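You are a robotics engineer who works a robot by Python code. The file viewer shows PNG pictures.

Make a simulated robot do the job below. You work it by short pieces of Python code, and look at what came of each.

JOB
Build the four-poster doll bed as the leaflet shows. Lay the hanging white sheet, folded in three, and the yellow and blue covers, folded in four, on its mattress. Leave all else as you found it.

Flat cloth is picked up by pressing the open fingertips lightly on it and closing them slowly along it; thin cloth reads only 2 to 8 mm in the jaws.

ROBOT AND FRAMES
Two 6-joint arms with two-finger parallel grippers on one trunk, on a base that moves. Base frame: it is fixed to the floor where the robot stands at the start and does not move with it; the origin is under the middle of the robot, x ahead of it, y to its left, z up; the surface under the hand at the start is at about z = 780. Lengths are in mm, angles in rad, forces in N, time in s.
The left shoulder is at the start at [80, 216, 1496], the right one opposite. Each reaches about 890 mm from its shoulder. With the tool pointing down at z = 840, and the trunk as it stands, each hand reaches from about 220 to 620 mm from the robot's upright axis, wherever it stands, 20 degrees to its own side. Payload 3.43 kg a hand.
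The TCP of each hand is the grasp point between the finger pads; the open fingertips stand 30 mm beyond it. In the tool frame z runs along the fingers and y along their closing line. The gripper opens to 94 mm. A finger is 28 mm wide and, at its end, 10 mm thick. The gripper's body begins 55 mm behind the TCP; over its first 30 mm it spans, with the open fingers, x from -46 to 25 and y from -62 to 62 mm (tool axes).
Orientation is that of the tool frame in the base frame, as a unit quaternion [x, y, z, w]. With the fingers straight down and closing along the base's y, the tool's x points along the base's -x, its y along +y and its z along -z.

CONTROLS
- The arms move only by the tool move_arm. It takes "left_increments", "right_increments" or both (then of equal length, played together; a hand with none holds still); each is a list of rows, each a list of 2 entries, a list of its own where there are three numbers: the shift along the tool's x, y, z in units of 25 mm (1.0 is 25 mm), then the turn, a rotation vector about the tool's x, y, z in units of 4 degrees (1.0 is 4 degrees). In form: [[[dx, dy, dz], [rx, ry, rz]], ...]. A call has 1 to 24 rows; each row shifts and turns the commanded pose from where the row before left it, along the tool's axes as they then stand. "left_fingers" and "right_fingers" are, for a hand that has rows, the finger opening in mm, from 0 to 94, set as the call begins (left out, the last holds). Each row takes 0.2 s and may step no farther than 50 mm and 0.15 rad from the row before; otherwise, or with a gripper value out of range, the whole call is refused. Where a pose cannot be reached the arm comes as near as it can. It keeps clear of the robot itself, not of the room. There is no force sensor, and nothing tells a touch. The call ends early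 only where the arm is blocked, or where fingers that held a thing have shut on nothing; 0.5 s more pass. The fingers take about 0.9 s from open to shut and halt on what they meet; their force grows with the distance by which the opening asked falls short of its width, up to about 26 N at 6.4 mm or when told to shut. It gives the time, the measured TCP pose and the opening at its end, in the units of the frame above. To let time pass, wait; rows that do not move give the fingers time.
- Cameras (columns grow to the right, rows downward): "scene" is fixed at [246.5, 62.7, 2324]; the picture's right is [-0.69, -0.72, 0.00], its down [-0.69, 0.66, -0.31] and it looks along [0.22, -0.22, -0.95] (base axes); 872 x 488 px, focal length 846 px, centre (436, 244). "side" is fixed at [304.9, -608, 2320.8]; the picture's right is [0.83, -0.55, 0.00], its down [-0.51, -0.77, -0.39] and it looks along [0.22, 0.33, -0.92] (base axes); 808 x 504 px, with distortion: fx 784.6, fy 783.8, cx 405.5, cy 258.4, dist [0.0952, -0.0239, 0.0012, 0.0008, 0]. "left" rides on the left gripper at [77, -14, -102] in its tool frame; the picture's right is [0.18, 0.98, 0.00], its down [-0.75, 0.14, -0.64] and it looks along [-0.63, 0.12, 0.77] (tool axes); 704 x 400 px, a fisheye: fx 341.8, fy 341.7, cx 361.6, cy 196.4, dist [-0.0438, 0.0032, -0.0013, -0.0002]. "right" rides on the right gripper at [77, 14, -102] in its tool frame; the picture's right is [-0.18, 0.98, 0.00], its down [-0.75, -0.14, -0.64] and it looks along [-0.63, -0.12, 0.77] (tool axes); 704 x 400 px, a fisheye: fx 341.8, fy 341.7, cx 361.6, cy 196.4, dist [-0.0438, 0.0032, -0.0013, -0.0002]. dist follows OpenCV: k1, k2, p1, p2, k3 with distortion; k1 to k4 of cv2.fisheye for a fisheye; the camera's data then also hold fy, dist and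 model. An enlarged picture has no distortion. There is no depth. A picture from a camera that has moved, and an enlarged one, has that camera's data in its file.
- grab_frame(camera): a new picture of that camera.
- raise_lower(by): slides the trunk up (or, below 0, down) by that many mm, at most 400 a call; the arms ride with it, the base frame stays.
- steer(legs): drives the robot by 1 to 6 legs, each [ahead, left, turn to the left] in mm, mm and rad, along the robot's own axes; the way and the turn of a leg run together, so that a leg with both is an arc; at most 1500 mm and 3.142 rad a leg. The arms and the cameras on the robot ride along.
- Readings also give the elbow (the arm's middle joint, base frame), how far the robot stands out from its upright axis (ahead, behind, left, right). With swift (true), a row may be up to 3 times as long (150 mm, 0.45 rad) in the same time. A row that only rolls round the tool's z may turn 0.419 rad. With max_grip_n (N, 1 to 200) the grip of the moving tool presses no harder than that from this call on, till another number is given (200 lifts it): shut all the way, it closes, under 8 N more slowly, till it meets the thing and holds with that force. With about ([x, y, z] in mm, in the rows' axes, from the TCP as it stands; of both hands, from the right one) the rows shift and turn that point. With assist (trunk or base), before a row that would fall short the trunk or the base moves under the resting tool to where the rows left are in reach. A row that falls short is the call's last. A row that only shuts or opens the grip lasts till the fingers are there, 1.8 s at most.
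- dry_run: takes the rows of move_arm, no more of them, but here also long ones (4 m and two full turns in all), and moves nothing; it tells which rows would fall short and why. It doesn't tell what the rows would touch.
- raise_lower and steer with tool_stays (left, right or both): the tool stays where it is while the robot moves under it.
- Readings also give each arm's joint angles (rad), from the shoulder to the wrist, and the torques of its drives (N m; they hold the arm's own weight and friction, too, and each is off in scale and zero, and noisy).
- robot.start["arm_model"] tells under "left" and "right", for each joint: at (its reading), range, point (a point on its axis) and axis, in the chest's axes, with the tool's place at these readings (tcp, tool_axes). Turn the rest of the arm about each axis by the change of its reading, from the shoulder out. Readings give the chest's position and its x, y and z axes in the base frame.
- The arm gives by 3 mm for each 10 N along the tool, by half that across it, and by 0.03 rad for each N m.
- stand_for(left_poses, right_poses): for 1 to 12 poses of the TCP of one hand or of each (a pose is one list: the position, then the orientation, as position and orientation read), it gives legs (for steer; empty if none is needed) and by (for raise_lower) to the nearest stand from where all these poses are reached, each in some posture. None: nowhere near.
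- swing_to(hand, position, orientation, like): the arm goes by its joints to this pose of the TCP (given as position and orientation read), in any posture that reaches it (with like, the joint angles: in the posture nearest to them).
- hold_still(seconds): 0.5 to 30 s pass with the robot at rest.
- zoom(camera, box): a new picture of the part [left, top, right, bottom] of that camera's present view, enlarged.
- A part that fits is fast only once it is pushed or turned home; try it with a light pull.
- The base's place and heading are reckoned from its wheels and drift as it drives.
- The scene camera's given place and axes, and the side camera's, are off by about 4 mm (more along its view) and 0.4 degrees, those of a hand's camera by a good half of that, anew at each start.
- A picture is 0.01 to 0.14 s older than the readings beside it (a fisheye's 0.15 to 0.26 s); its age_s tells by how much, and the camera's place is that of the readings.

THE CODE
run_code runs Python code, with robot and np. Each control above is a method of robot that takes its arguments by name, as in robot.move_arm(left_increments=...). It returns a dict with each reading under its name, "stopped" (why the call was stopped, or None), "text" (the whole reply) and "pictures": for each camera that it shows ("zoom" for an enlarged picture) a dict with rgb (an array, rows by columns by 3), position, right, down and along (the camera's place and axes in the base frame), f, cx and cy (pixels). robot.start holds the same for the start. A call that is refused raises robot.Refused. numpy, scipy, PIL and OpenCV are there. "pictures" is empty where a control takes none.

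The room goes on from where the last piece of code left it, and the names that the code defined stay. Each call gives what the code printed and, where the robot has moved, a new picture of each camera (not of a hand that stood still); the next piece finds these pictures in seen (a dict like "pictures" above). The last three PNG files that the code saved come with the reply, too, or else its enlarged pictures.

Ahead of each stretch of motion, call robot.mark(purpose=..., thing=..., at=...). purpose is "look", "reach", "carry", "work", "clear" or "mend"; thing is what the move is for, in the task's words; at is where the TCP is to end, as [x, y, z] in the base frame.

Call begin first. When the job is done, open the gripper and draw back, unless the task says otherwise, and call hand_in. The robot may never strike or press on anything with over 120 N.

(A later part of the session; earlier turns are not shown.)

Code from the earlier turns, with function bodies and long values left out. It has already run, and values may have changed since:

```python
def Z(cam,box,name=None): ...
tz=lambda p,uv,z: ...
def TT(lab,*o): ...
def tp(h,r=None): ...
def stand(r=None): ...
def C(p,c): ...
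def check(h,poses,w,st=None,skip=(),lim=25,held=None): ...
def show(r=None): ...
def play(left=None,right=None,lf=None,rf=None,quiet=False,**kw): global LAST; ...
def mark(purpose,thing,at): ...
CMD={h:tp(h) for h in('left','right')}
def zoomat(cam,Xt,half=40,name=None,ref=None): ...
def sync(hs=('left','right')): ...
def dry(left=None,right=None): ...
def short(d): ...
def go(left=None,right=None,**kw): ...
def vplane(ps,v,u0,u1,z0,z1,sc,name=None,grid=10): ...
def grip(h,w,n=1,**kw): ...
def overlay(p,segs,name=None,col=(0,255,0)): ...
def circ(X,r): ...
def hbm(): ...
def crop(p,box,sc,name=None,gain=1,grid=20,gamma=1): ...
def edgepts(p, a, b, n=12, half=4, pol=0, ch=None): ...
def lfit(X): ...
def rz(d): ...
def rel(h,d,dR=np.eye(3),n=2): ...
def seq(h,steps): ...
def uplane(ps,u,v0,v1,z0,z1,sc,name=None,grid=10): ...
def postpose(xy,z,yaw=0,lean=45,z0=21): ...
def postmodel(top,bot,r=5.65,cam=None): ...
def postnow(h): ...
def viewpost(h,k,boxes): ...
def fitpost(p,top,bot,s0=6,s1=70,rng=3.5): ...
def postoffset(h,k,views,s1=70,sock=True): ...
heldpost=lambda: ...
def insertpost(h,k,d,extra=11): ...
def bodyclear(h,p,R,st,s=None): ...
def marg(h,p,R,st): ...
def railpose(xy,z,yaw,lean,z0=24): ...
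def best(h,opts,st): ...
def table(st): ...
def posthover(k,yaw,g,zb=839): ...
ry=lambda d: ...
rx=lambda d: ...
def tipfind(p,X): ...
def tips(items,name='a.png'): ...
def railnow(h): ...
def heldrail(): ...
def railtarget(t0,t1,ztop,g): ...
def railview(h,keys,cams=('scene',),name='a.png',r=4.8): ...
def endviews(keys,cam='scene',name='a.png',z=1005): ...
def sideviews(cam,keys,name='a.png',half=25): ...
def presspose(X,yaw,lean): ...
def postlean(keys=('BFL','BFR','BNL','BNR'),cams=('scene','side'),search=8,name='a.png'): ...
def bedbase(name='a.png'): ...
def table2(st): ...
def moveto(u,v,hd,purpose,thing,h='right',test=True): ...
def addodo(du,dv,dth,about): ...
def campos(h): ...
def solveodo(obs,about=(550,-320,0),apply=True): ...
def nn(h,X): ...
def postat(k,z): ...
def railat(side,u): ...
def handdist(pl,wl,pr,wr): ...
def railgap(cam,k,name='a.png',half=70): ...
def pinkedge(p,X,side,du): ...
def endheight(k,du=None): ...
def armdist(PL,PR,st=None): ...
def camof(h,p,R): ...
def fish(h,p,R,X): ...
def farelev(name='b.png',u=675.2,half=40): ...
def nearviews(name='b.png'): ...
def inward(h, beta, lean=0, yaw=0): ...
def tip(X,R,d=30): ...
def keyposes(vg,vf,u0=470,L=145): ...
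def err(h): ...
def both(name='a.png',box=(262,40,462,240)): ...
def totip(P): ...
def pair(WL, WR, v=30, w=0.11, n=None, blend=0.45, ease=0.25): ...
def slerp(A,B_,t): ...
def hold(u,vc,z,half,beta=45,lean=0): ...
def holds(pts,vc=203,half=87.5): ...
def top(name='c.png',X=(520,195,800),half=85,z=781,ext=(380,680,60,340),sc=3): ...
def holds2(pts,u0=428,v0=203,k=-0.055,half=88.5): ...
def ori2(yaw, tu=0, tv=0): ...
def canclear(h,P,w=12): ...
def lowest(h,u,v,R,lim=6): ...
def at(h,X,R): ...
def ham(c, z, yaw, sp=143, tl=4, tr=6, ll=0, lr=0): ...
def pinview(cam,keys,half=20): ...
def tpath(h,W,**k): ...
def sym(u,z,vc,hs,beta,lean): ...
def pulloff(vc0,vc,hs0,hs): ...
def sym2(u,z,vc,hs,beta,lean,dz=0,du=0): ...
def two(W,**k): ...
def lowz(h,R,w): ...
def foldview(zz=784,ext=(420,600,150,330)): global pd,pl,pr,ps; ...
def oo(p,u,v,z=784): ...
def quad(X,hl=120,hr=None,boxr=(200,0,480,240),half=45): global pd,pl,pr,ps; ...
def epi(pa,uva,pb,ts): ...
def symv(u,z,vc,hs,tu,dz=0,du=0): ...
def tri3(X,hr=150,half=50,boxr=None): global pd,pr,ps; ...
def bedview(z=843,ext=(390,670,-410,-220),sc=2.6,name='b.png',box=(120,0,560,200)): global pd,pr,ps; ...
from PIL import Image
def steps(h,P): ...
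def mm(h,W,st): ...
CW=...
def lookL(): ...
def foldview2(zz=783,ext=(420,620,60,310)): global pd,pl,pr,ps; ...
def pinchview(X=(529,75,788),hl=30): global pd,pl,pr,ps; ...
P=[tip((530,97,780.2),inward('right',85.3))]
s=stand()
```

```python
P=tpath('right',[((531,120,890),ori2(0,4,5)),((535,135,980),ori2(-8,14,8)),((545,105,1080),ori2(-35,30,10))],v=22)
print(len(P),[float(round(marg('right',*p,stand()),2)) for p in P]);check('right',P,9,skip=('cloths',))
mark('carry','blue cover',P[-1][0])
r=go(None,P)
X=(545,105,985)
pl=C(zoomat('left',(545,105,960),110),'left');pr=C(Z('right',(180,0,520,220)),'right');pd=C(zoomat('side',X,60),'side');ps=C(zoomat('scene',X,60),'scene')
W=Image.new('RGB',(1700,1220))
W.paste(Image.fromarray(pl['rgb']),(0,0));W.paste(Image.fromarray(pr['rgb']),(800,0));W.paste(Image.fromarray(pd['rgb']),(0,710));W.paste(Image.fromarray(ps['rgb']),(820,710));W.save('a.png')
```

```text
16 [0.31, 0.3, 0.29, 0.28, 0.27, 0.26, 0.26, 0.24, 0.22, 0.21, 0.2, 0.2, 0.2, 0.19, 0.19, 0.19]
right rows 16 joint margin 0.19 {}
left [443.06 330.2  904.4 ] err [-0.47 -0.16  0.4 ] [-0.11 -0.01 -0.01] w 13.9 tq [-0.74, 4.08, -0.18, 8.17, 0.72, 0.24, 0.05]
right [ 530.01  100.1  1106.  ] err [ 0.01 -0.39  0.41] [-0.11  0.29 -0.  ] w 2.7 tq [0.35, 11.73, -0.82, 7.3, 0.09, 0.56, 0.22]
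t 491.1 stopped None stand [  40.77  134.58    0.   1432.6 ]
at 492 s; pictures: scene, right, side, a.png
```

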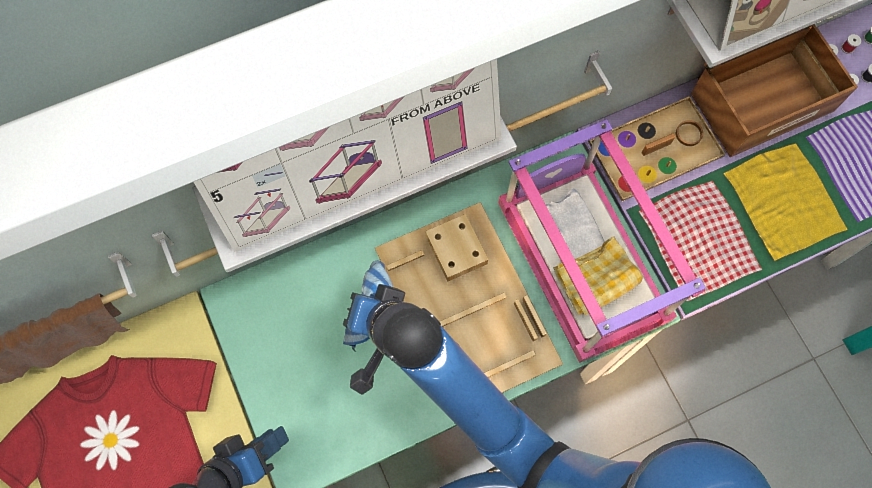

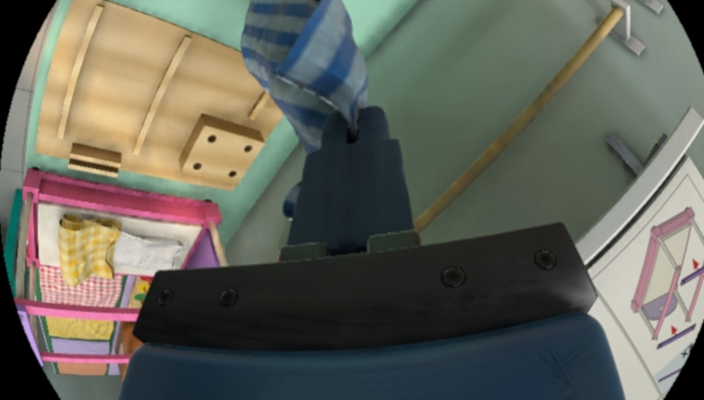

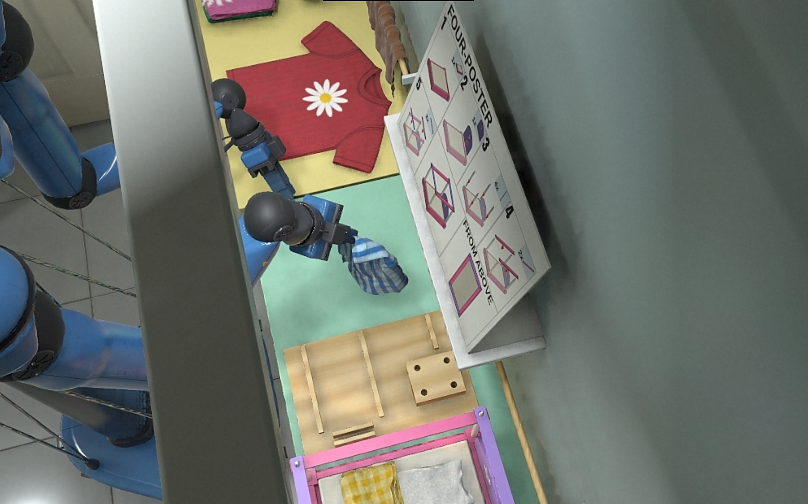

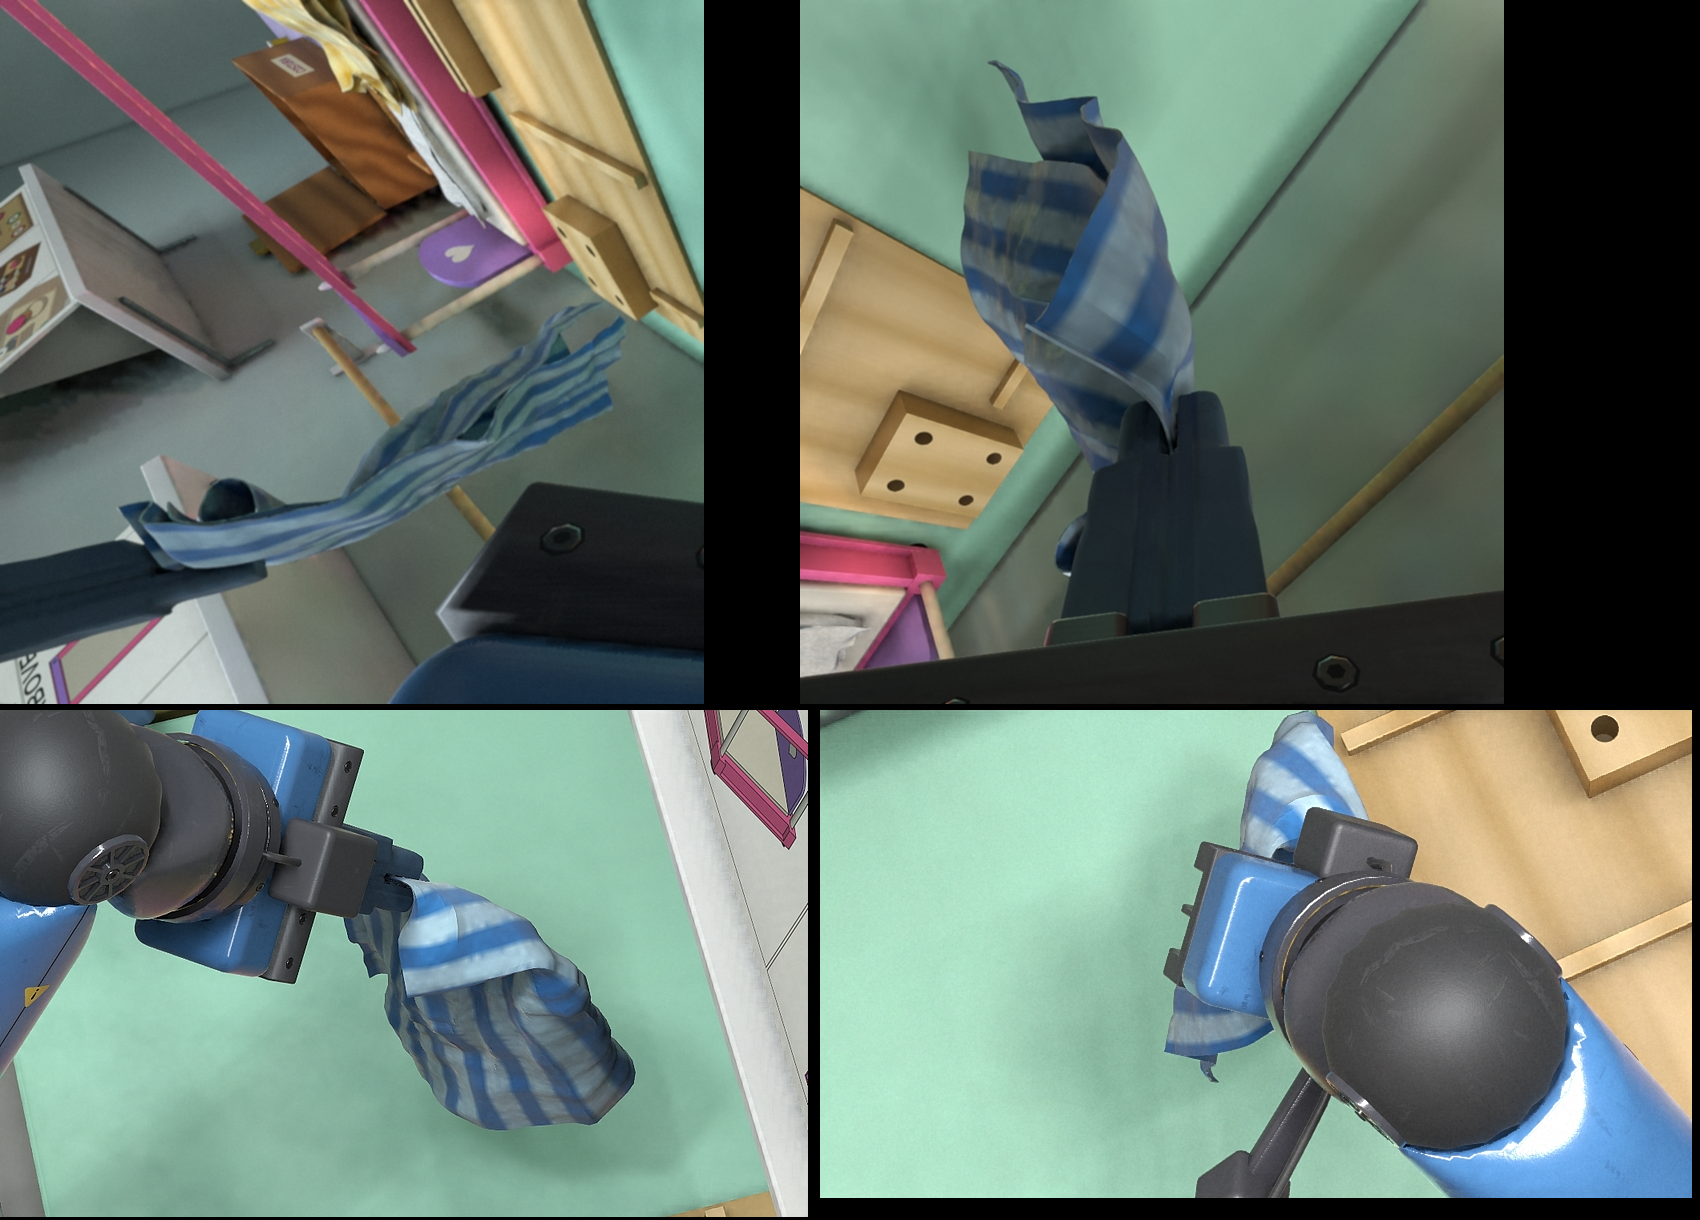

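```python
X=(545,105,985)
pl=C(zoomat('left',(550,105,985),120),'left');pr=C(Z('right',(180,0,520,220)),'right');pd=C(zoomat('side',X,60),'side');ps=C(zoomat('scene',X,60),'scene')
W=Image.new('RGB',(1700,1220))
W.paste(Image.fromarray(pl['rgb']),(0,0));W.paste(Image.fromarray(pr['rgb']),(800,0));W.paste(Image.fromarray(pd['rgb']),(0,710));W.paste(Image.fromarray(ps['rgb']),(820,710));W.save('a.png')
a=zoomat('left',(548,105,1075),32);b=zoomat('side',(552,100,1075),18);c=robot.zoom(camera='right',box=[280,40,400,160])['pictures']['zoom']
W=Image.new('RGB',(1420,1220));W.paste(Image.fromarray(a['rgb']),(0,0));W.paste(Image.fromarray(c['rgb']),(710,0));W.paste(Image.fromarray(b['rgb']),(0,710));W.save('b.png')
```

```text
at 492 s; pictures: a.png, b.png
```

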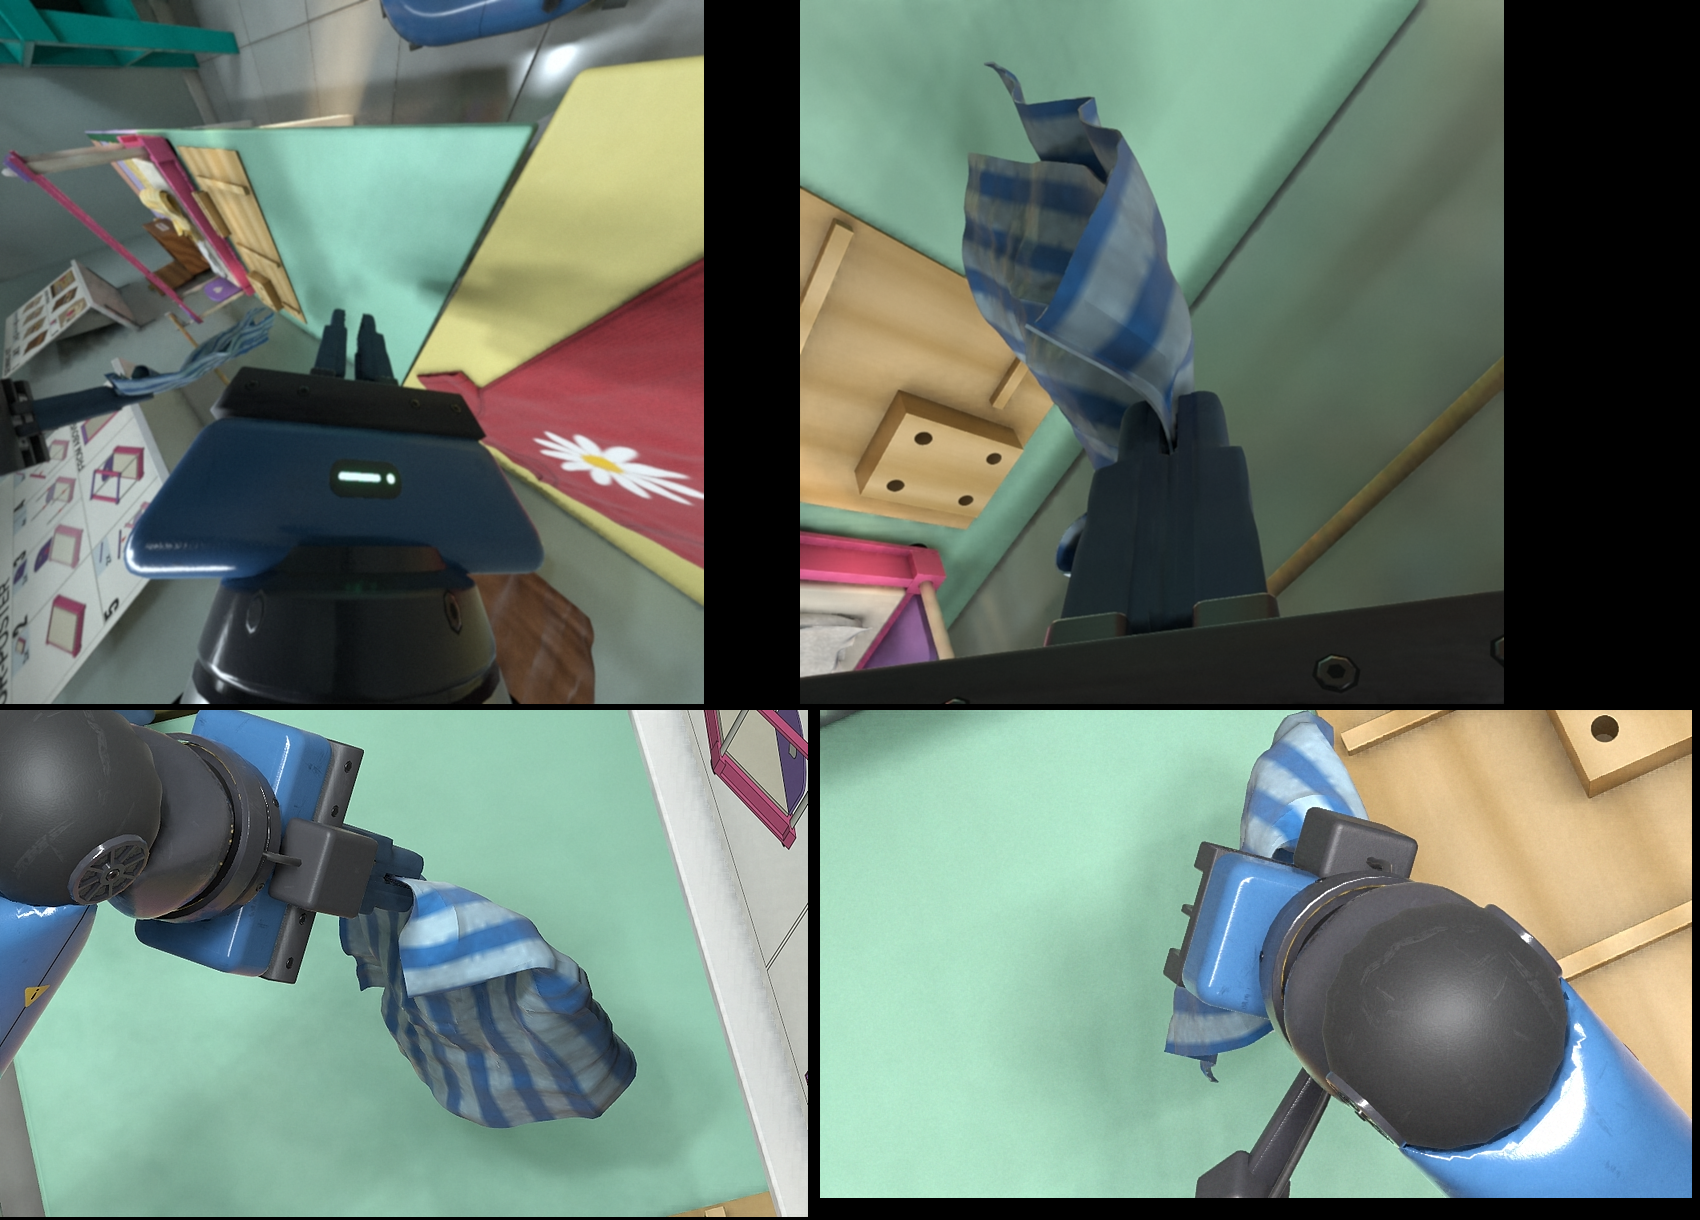

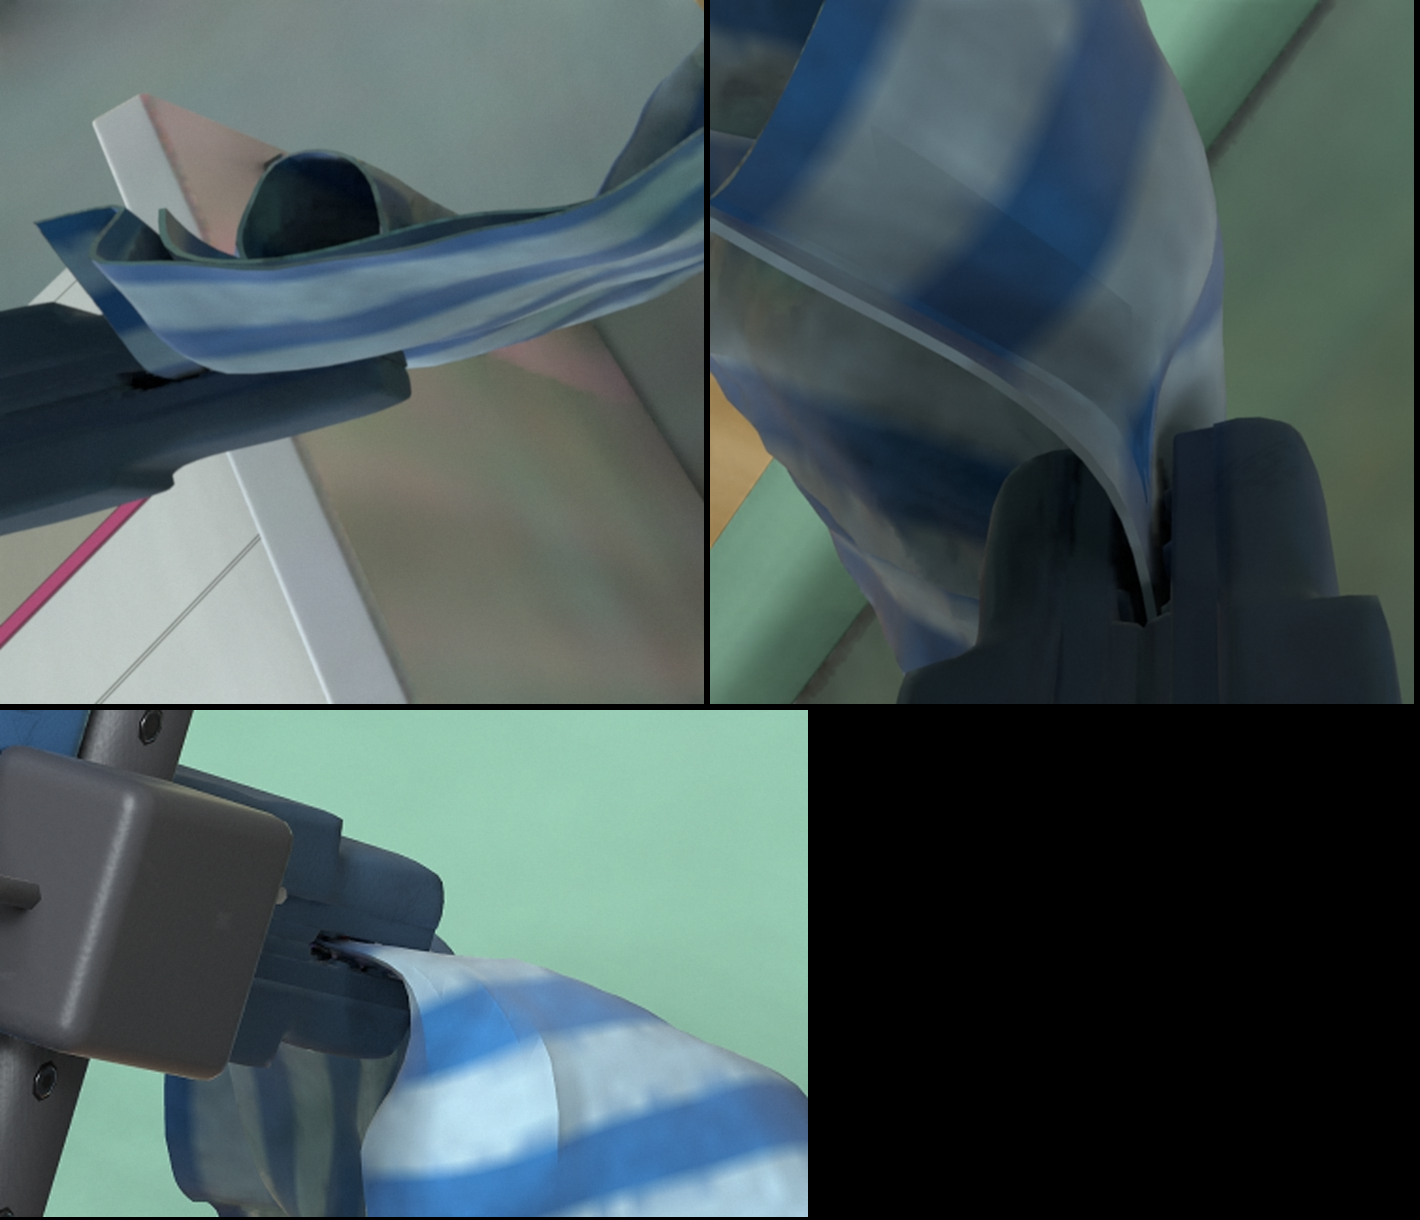

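```python
pl=C(zoomat('left',(550,100,915),62),'left');pr=C(Z('right',(230,0,400,150)),'right');pd=C(zoomat('side',(560,95,970),45),'side');ps=C(zoomat('scene',(545,105,960),50),'scene')
W=Image.new('RGB',(1700,1220))
W.paste(Image.fromarray(pl['rgb']),(0,0));W.paste(Image.fromarray(pr['rgb']),(800,0));W.paste(Image.fromarray(pd['rgb']),(0,710));W.paste(Image.fromarray(ps['rgb']),(820,710));W.save('a.png')
```

```text
at 492 s; pictures: a.png
```

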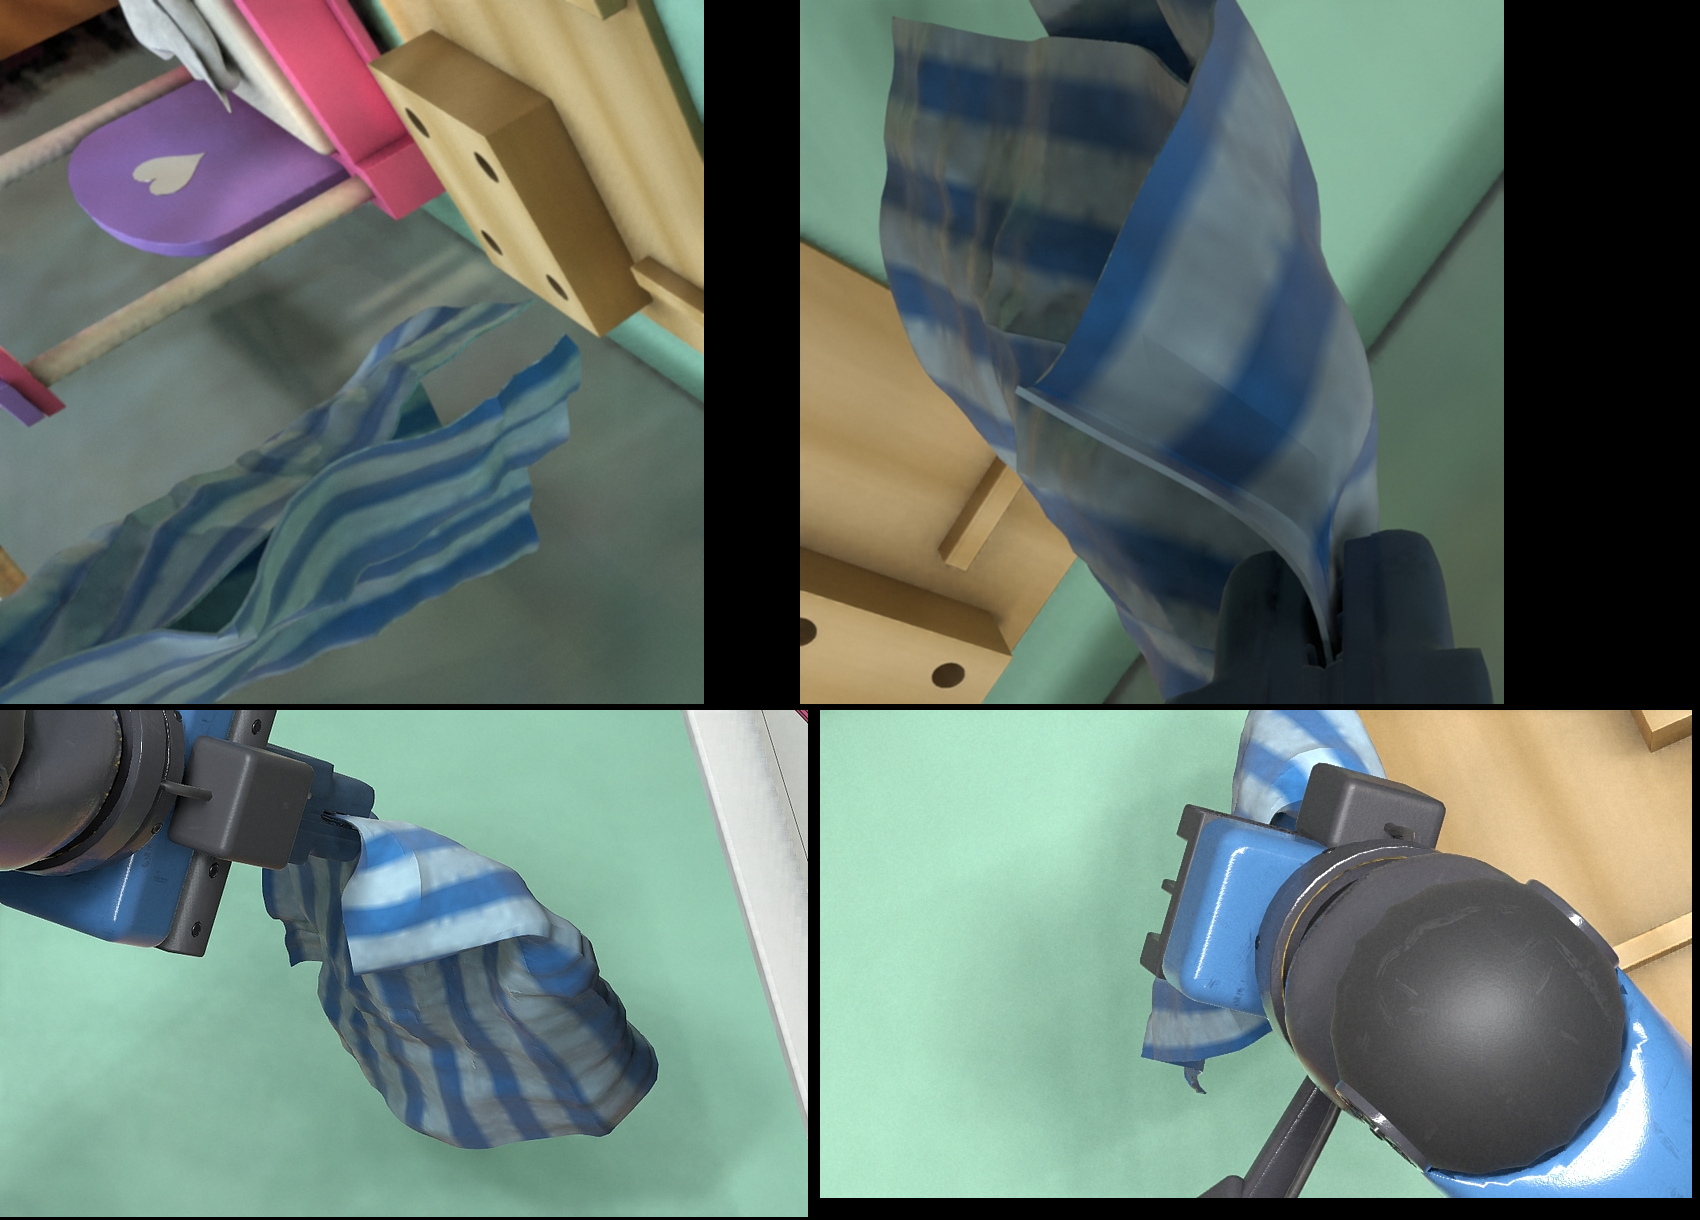

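```python
t0=totip(CMD['right'])[0]
A=TT('bottom hem',(pl,(535,300)),(pr,(93,17)))
Bc=TT('top hem',(pl,(568,335)),(ps,(385,383)),(pd,(291,255)))
S=TT('spine',(pd,(608,425)),(pl,(538,548)))
for x in(A,Bc,S): print(rz(-55)@(x-t0))
W=[((560,20,1160),ori2(-55,42,6)),((578,-90,1205),ori2(-72,50,2)),((598,-230,1212),ori2(-86,50,0)),((606,-322,1208),ori2(-90,48,0))]
P=tpath('right',W,v=28)
print(len(P),[float(round(marg('right',*p,stand()),2)) for p in P]);check('right',P,3,skip=('cloths',),lim=50);print(short(dry(None,P)))
```

```text
bottom hem [538.33 108.48 881.23] [ 0.4  0.7 -1.  -0.1]
top hem [525.95 139.99 887.79] [-2.6 -4.5 -1.7 -0.7  1.  -0.8]
spine [629.28  56.43 905.89] [ 27.6 -44.7 -25.7 -51.9]
[  -0.97    7.46 -198.77]
[  17.74   35.68 -192.21]
[   8.55  -96.9  -174.11]
21 [0.19, 0.18, 0.18, 0.17, 0.16, 0.15, 0.12, 0.1, 0.08, 0.07, 0.08, 0.1, 0.13, 0.17, 0.18, 0.18, 0.18, 0.18, 0.18, 0.18, 0.19]
right rows 21 joint margin 0.07 {}
every row is in reach
at 492 s; pictures: scene, side
```

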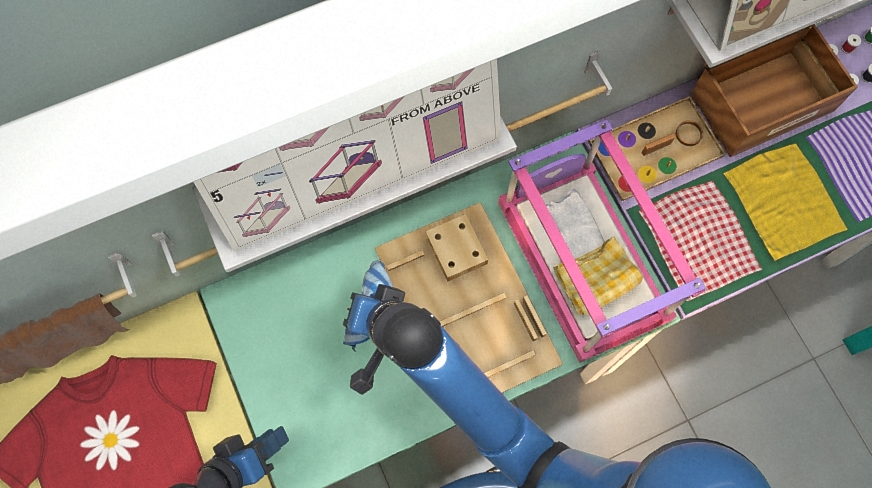

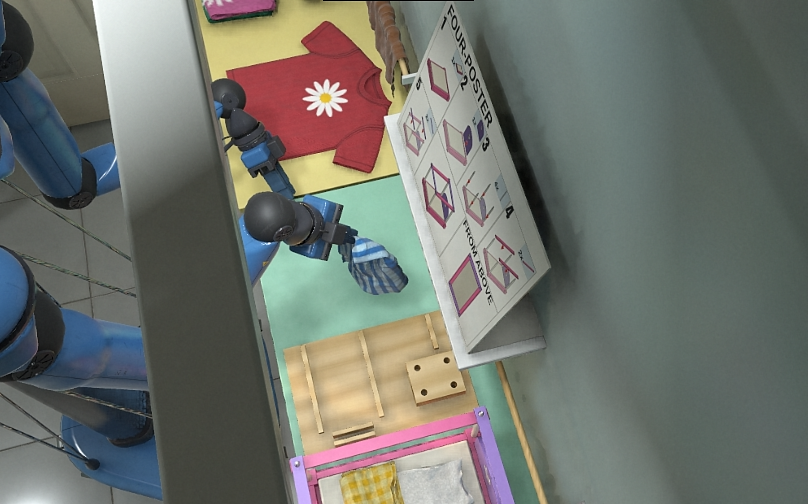

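```python
W=[((560,20,1160),ori2(-55,42,6)),((578,-90,1205),ori2(-72,50,2)),((598,-230,1214),ori2(-86,50,0)),((606,-322,1206),ori2(-90,48,0))]
P=tpath('right',W,v=26)
mark('carry','blue cover',P[-1][0])
r=go(None,P)
def hang(X=(615,-318,1080),box=(200,0,480,220),half=62):
    global pr,pd,ps,pl
    pr=C(Z('right',box),'right');pd=C(zoomat('side',X,half*0.93),'side');ps=C(zoomat('scene',X,half),'scene');pl=C(zoomat('left',X,45),'left')
    W=Image.new('RGB',(1700,1220))
    W.paste(Image.fromarray(pl['rgb']),(0,0));W.paste(Image.fromarray(pr['rgb']),(800,0));W.paste(Image.fromarray(pd['rgb']),(0,710));W.paste(Image.fromarray(ps['rgb']),(820,710));W.save('a.png')
```

```text
left [443.12 330.01 904.4 ] err [-0.41 -0.35  0.4 ] [0. 0. 0.] w 13.9 tq [-1.07, 4.03, -0.35, 8.52, 0.7, 0.2, 0.06]
right [ 584.72 -323.27 1225.3 ] err [ 1.01 -1.27 -0.77] [ 0.04 -0.09  0.28] w 2.7 tq [0.19, 15.53, -0.77, 6.82, 0.54, 0.93, 0.25]
t 497.1 stopped None stand [  40.87  134.3     0.   1432.6 ]
at 497 s; pictures: scene, right, side
```

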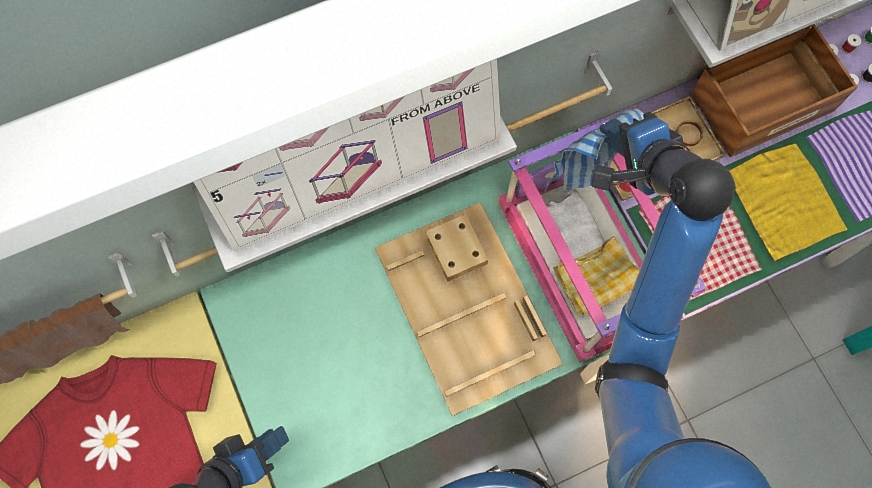

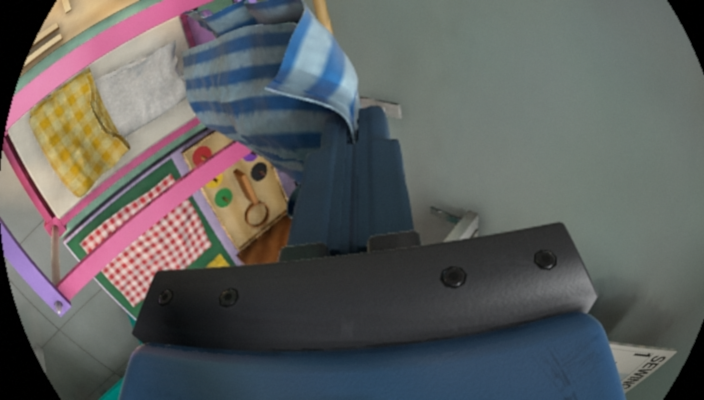

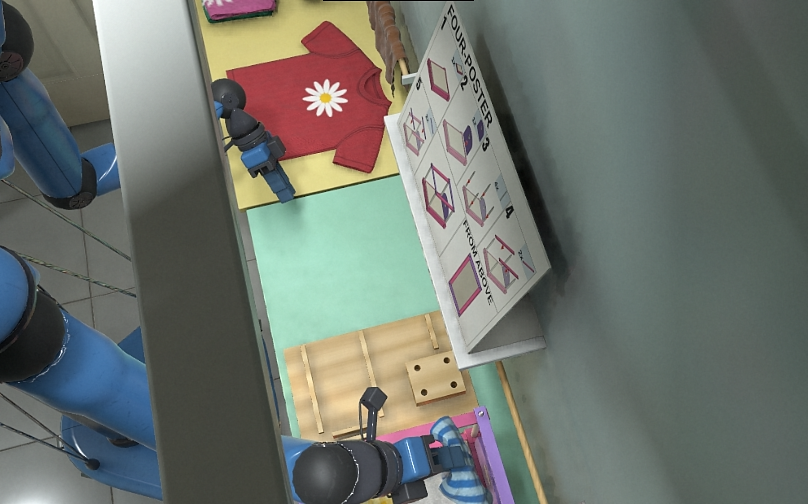

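```python
hang()
```

```text
at 498 s; pictures: a.png
```

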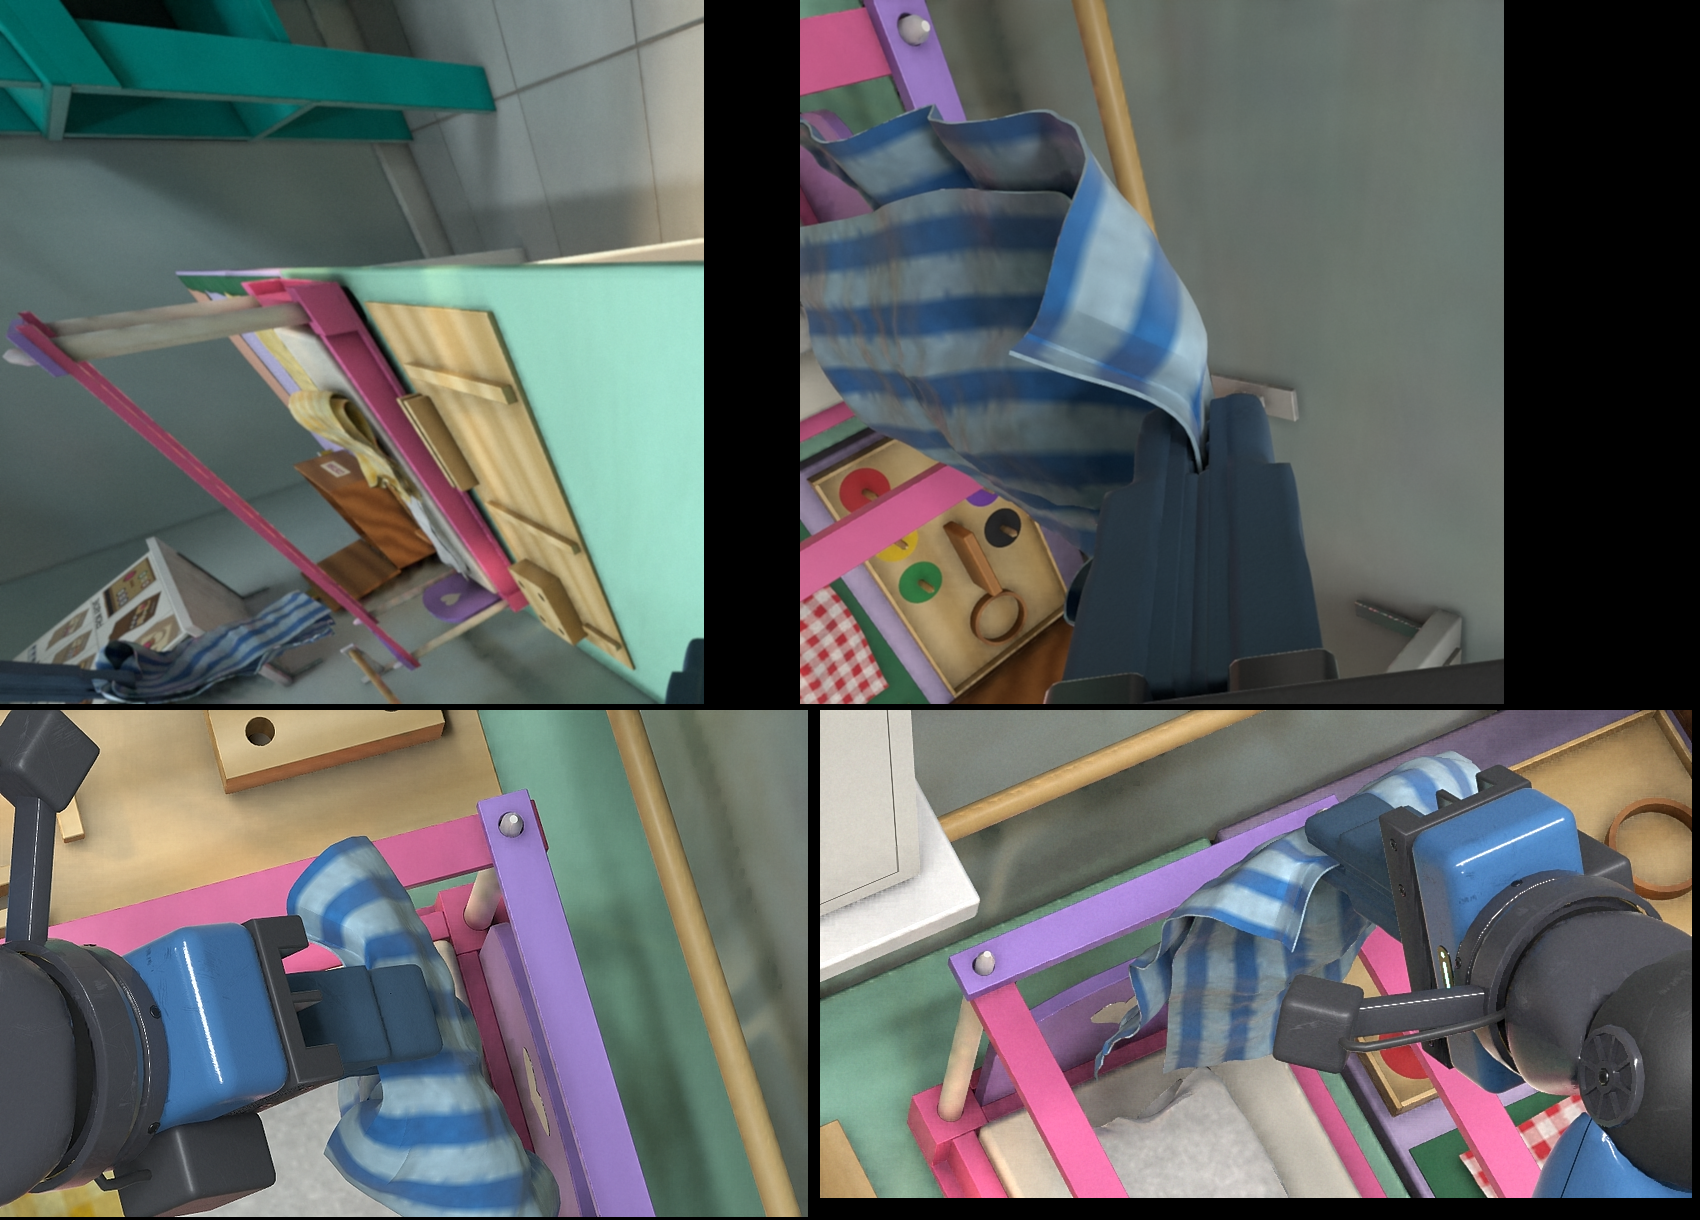

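```python
X=(600,-318,1020)
pr=C(zoomat('right',X,75),'right');pl=C(zoomat('left',X,30),'left');ps=C(zoomat('scene',(600,-318,1040),45),'scene');pd=C(zoomat('side',(600,-300,1100),50),'side')
W=Image.new('RGB',(1700,1220))
W.paste(Image.fromarray(pl['rgb']),(0,0));W.paste(Image.fromarray(pr['rgb']),(800,0));W.paste(Image.fromarray(pd['rgb']),(0,710));W.paste(Image.fromarray(ps['rgb']),(820,710));W.save('a.png')
```

```text
at 498 s; pictures: a.png
```

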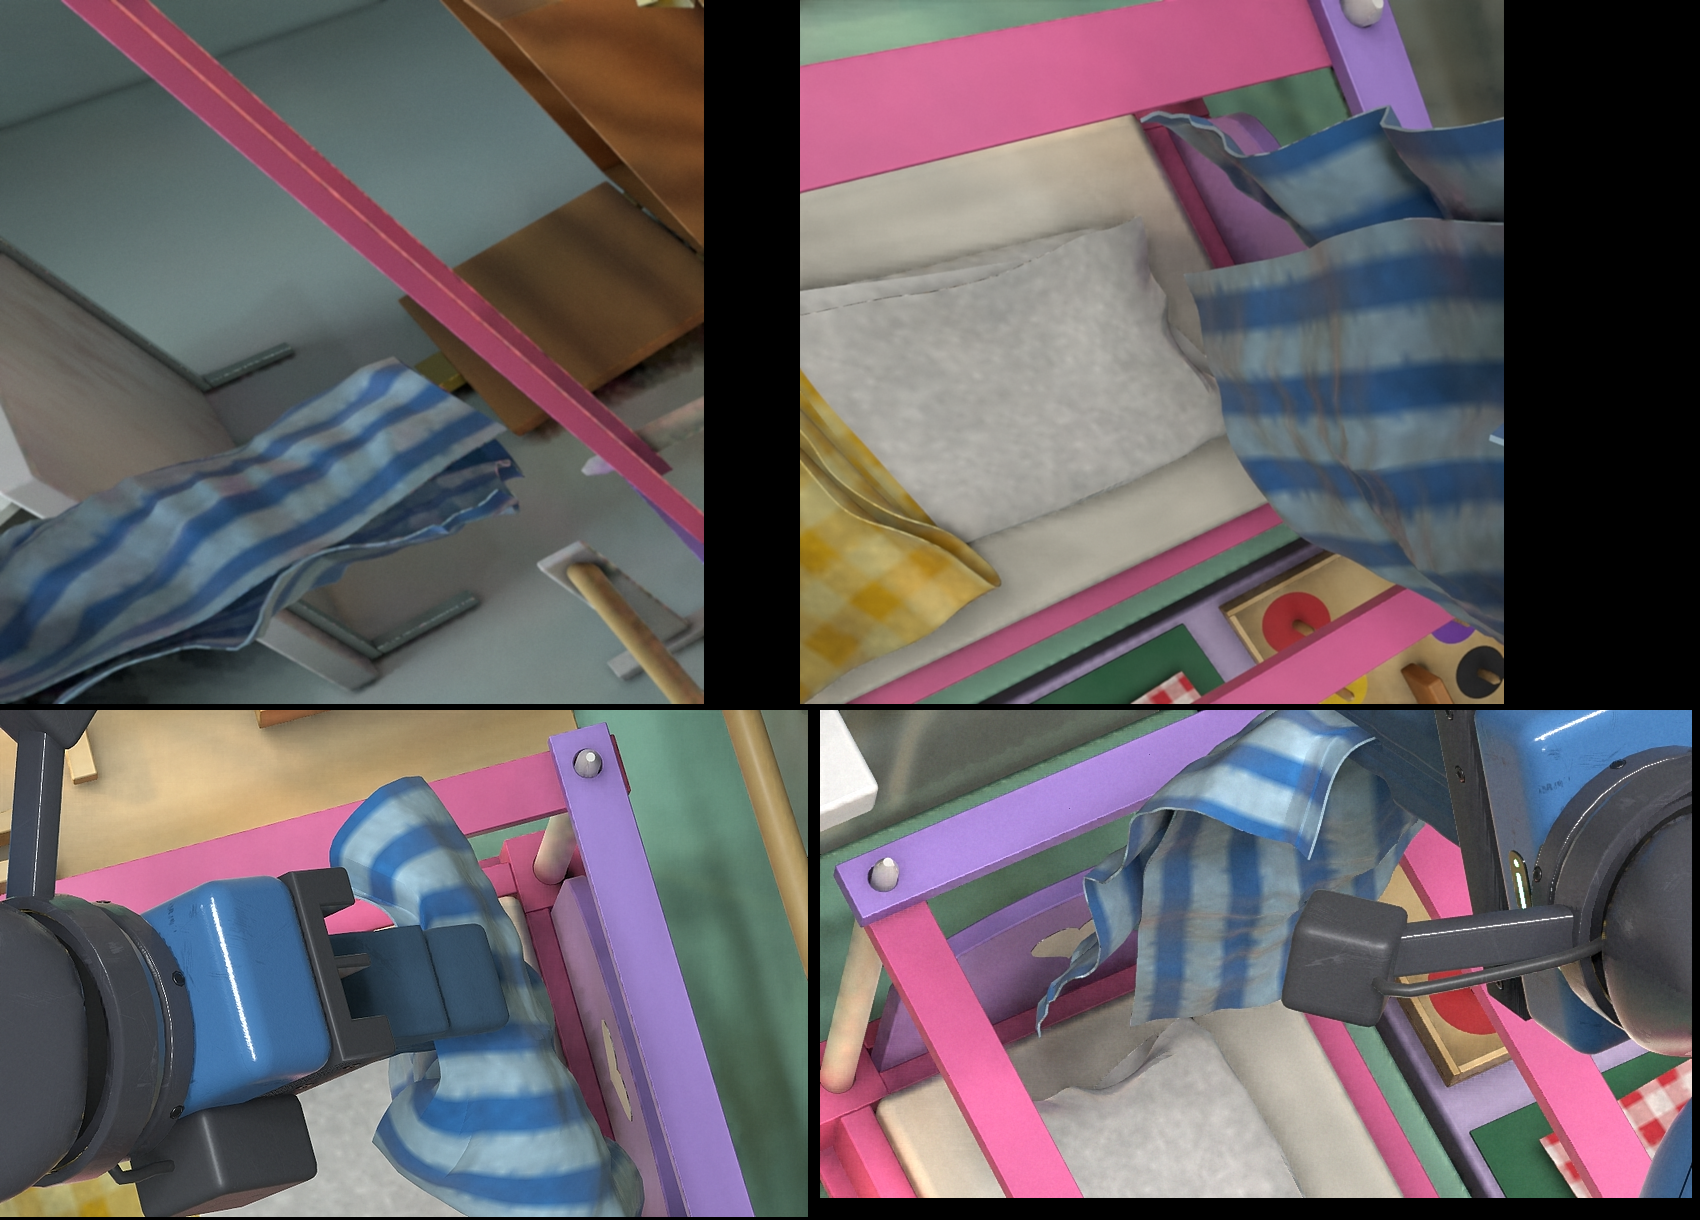

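```python
TT('top hem',(pr,(342,120)),(ps,(218,326)),(pl,(518,511)))
TT('bottom hem',(pr,(385,275)),(ps,(311,314)),(pl,(506,428)))
TT('spine low',(pr,(470,505)),(pl,(390,358)))
TT('spine low2',(pr,(428,450)),(pl,(390,358)))
TT('pin',(pr,(578,8)),(ps,(67,152)),(pd,(590,48)))
TT('upper hem corner',(pr,(690,438)),(ps,(490,148)))
TT('kink',(pr,(588,107)),(ps,(265,168)))
print('sheet far corner',tz(pr,(340,218),845),tz(pr,(415,388),850),'yellow',tz(pr,(200,585),850),tz(pr,(2,370),850))
```

```text
top hem [ 613.89 -248.75 1025.12] [  3.1  -7.8  -8.3  -9.5 -11.8 -14.3]
bottom hem [ 607.7  -282.28 1009.41] [-4.2  1.6 -1.9 -3.4 -0.3 -0.2]
spine low [ 594.48 -339.19 1020.79] [-2.9  2.7  2.7  2.8]
spine low2 [ 590.57 -322.59 1019.69] [-8.1  7.5  7.3  7.7]
pin [ 685.48 -237.75 1014.15] [-5.8 -4.   2.4 -2.9  1.7 -0.3]
upper hem corner [ 567.79 -281.6  1213.61] [-0.4 -0.5  0.2 -0.1]
kink [ 619.17 -255.64 1121.91] [-6.8 -2.6  0.7 -3.8]
sheet far corner [[ 652.89 -278.04  845.  ]] [[ 644.55 -340.58  850.  ]] yellow [[ 535.82 -375.86  850.  ]] [[ 531.3  -291.17  850.  ]]
at 498 s; pictures: none, as the robot has not moved
```

```python
W=[((612,-333,1185),ori2(-90,44,0)),((622,-332,1135),ori2(-90,32,0)),((636,-325,1080),ori2(-90,20,0)),((642,-324,1060),ori2(-90,16,0))]
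P=tpath('right',W,v=18)
print(len(P),[float(round(marg('right',*p,stand()),2)) for p in P]);check('right',P,3,skip=('cloths',),lim=50);print([round(canclear('right',p)) for p in P])
mark('carry','blue cover',P[-1][0])
r=go(None,P)
```

```text
11 [0.19, 0.18, 0.17, 0.15, 0.13, 0.12, 0.11, 0.11, 0.12, 0.12, 0.13]
right rows 11 joint margin 0.11 {'cam/shelf': (34.8, 10)}
[202, 192, 177, 162, 147, 132, 116, 99, 83, 71, 65]
left [443.19 330.14 904.3 ] err [-0.35 -0.22  0.3 ] [0. 0. 0.] w 13.9 tq [-0.72, 4.53, -0.17, 8.2, 0.75, 0.21, 0.02]
right [ 635.16 -324.6  1087.6 ] err [ 1.43 -0.6  -1.24] [0.41 0.26 0.11] w 2.7 tq [1.03, 19.76, -0.61, 8.55, 0.5, 0.22, 0.2]
t 500.3 stopped None stand [  40.93  134.42    0.   1432.6 ]
at 500 s; pictures: scene, right, side
```

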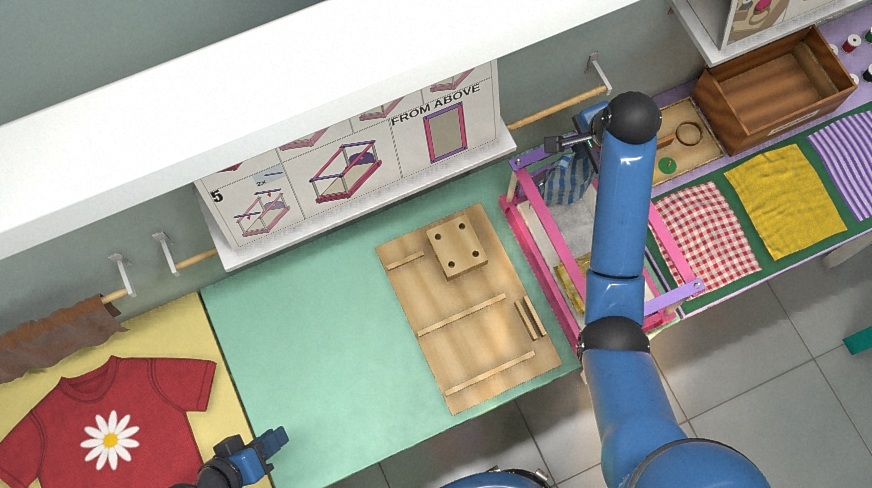

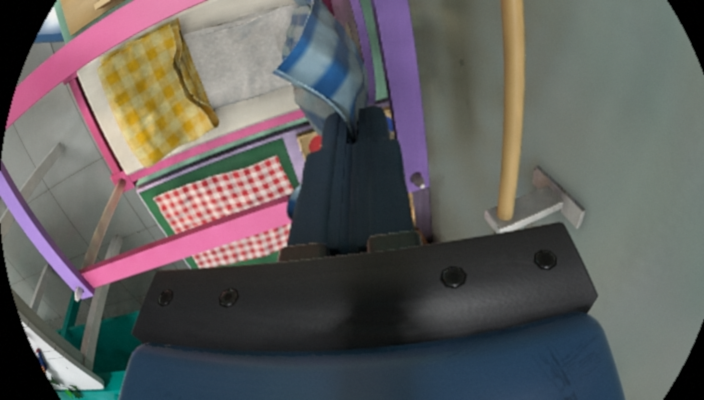

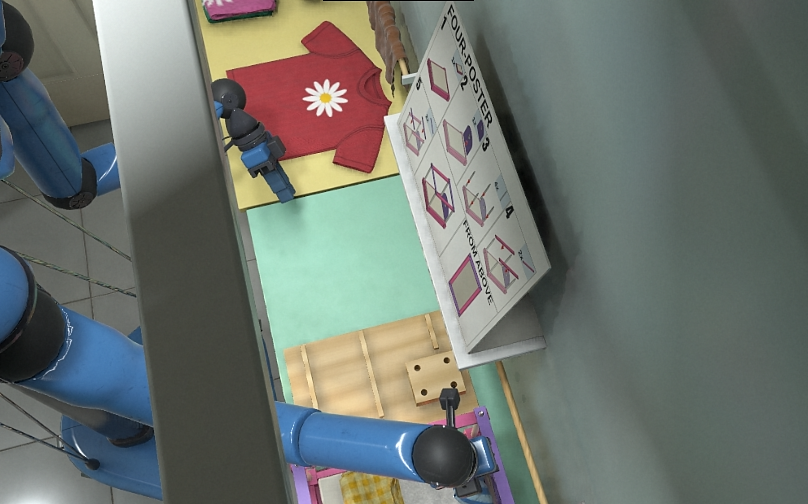

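```python
def inbed(X=(630,-318,890),hr=85,hl=36,half=50):
    global pr,pd,ps,pl
    pr=C(zoomat('right',X,hr),'right');pl=C(zoomat('left',X,hl),'left');ps=C(zoomat('scene',X,half),'scene');pd=C(zoomat('side',X,half),'side')
    W=Image.new('RGB',(1700,1220))
    W.paste(Image.fromarray(pl['rgb']),(0,0));W.paste(Image.fromarray(pr['rgb']),(800,0));W.paste(Image.fromarray(pd['rgb']),(0,710));W.paste(Image.fromarray(ps['rgb']),(820,710));W.save('a.png')
inbed()
```

```text
at 500 s; pictures: a.png
```

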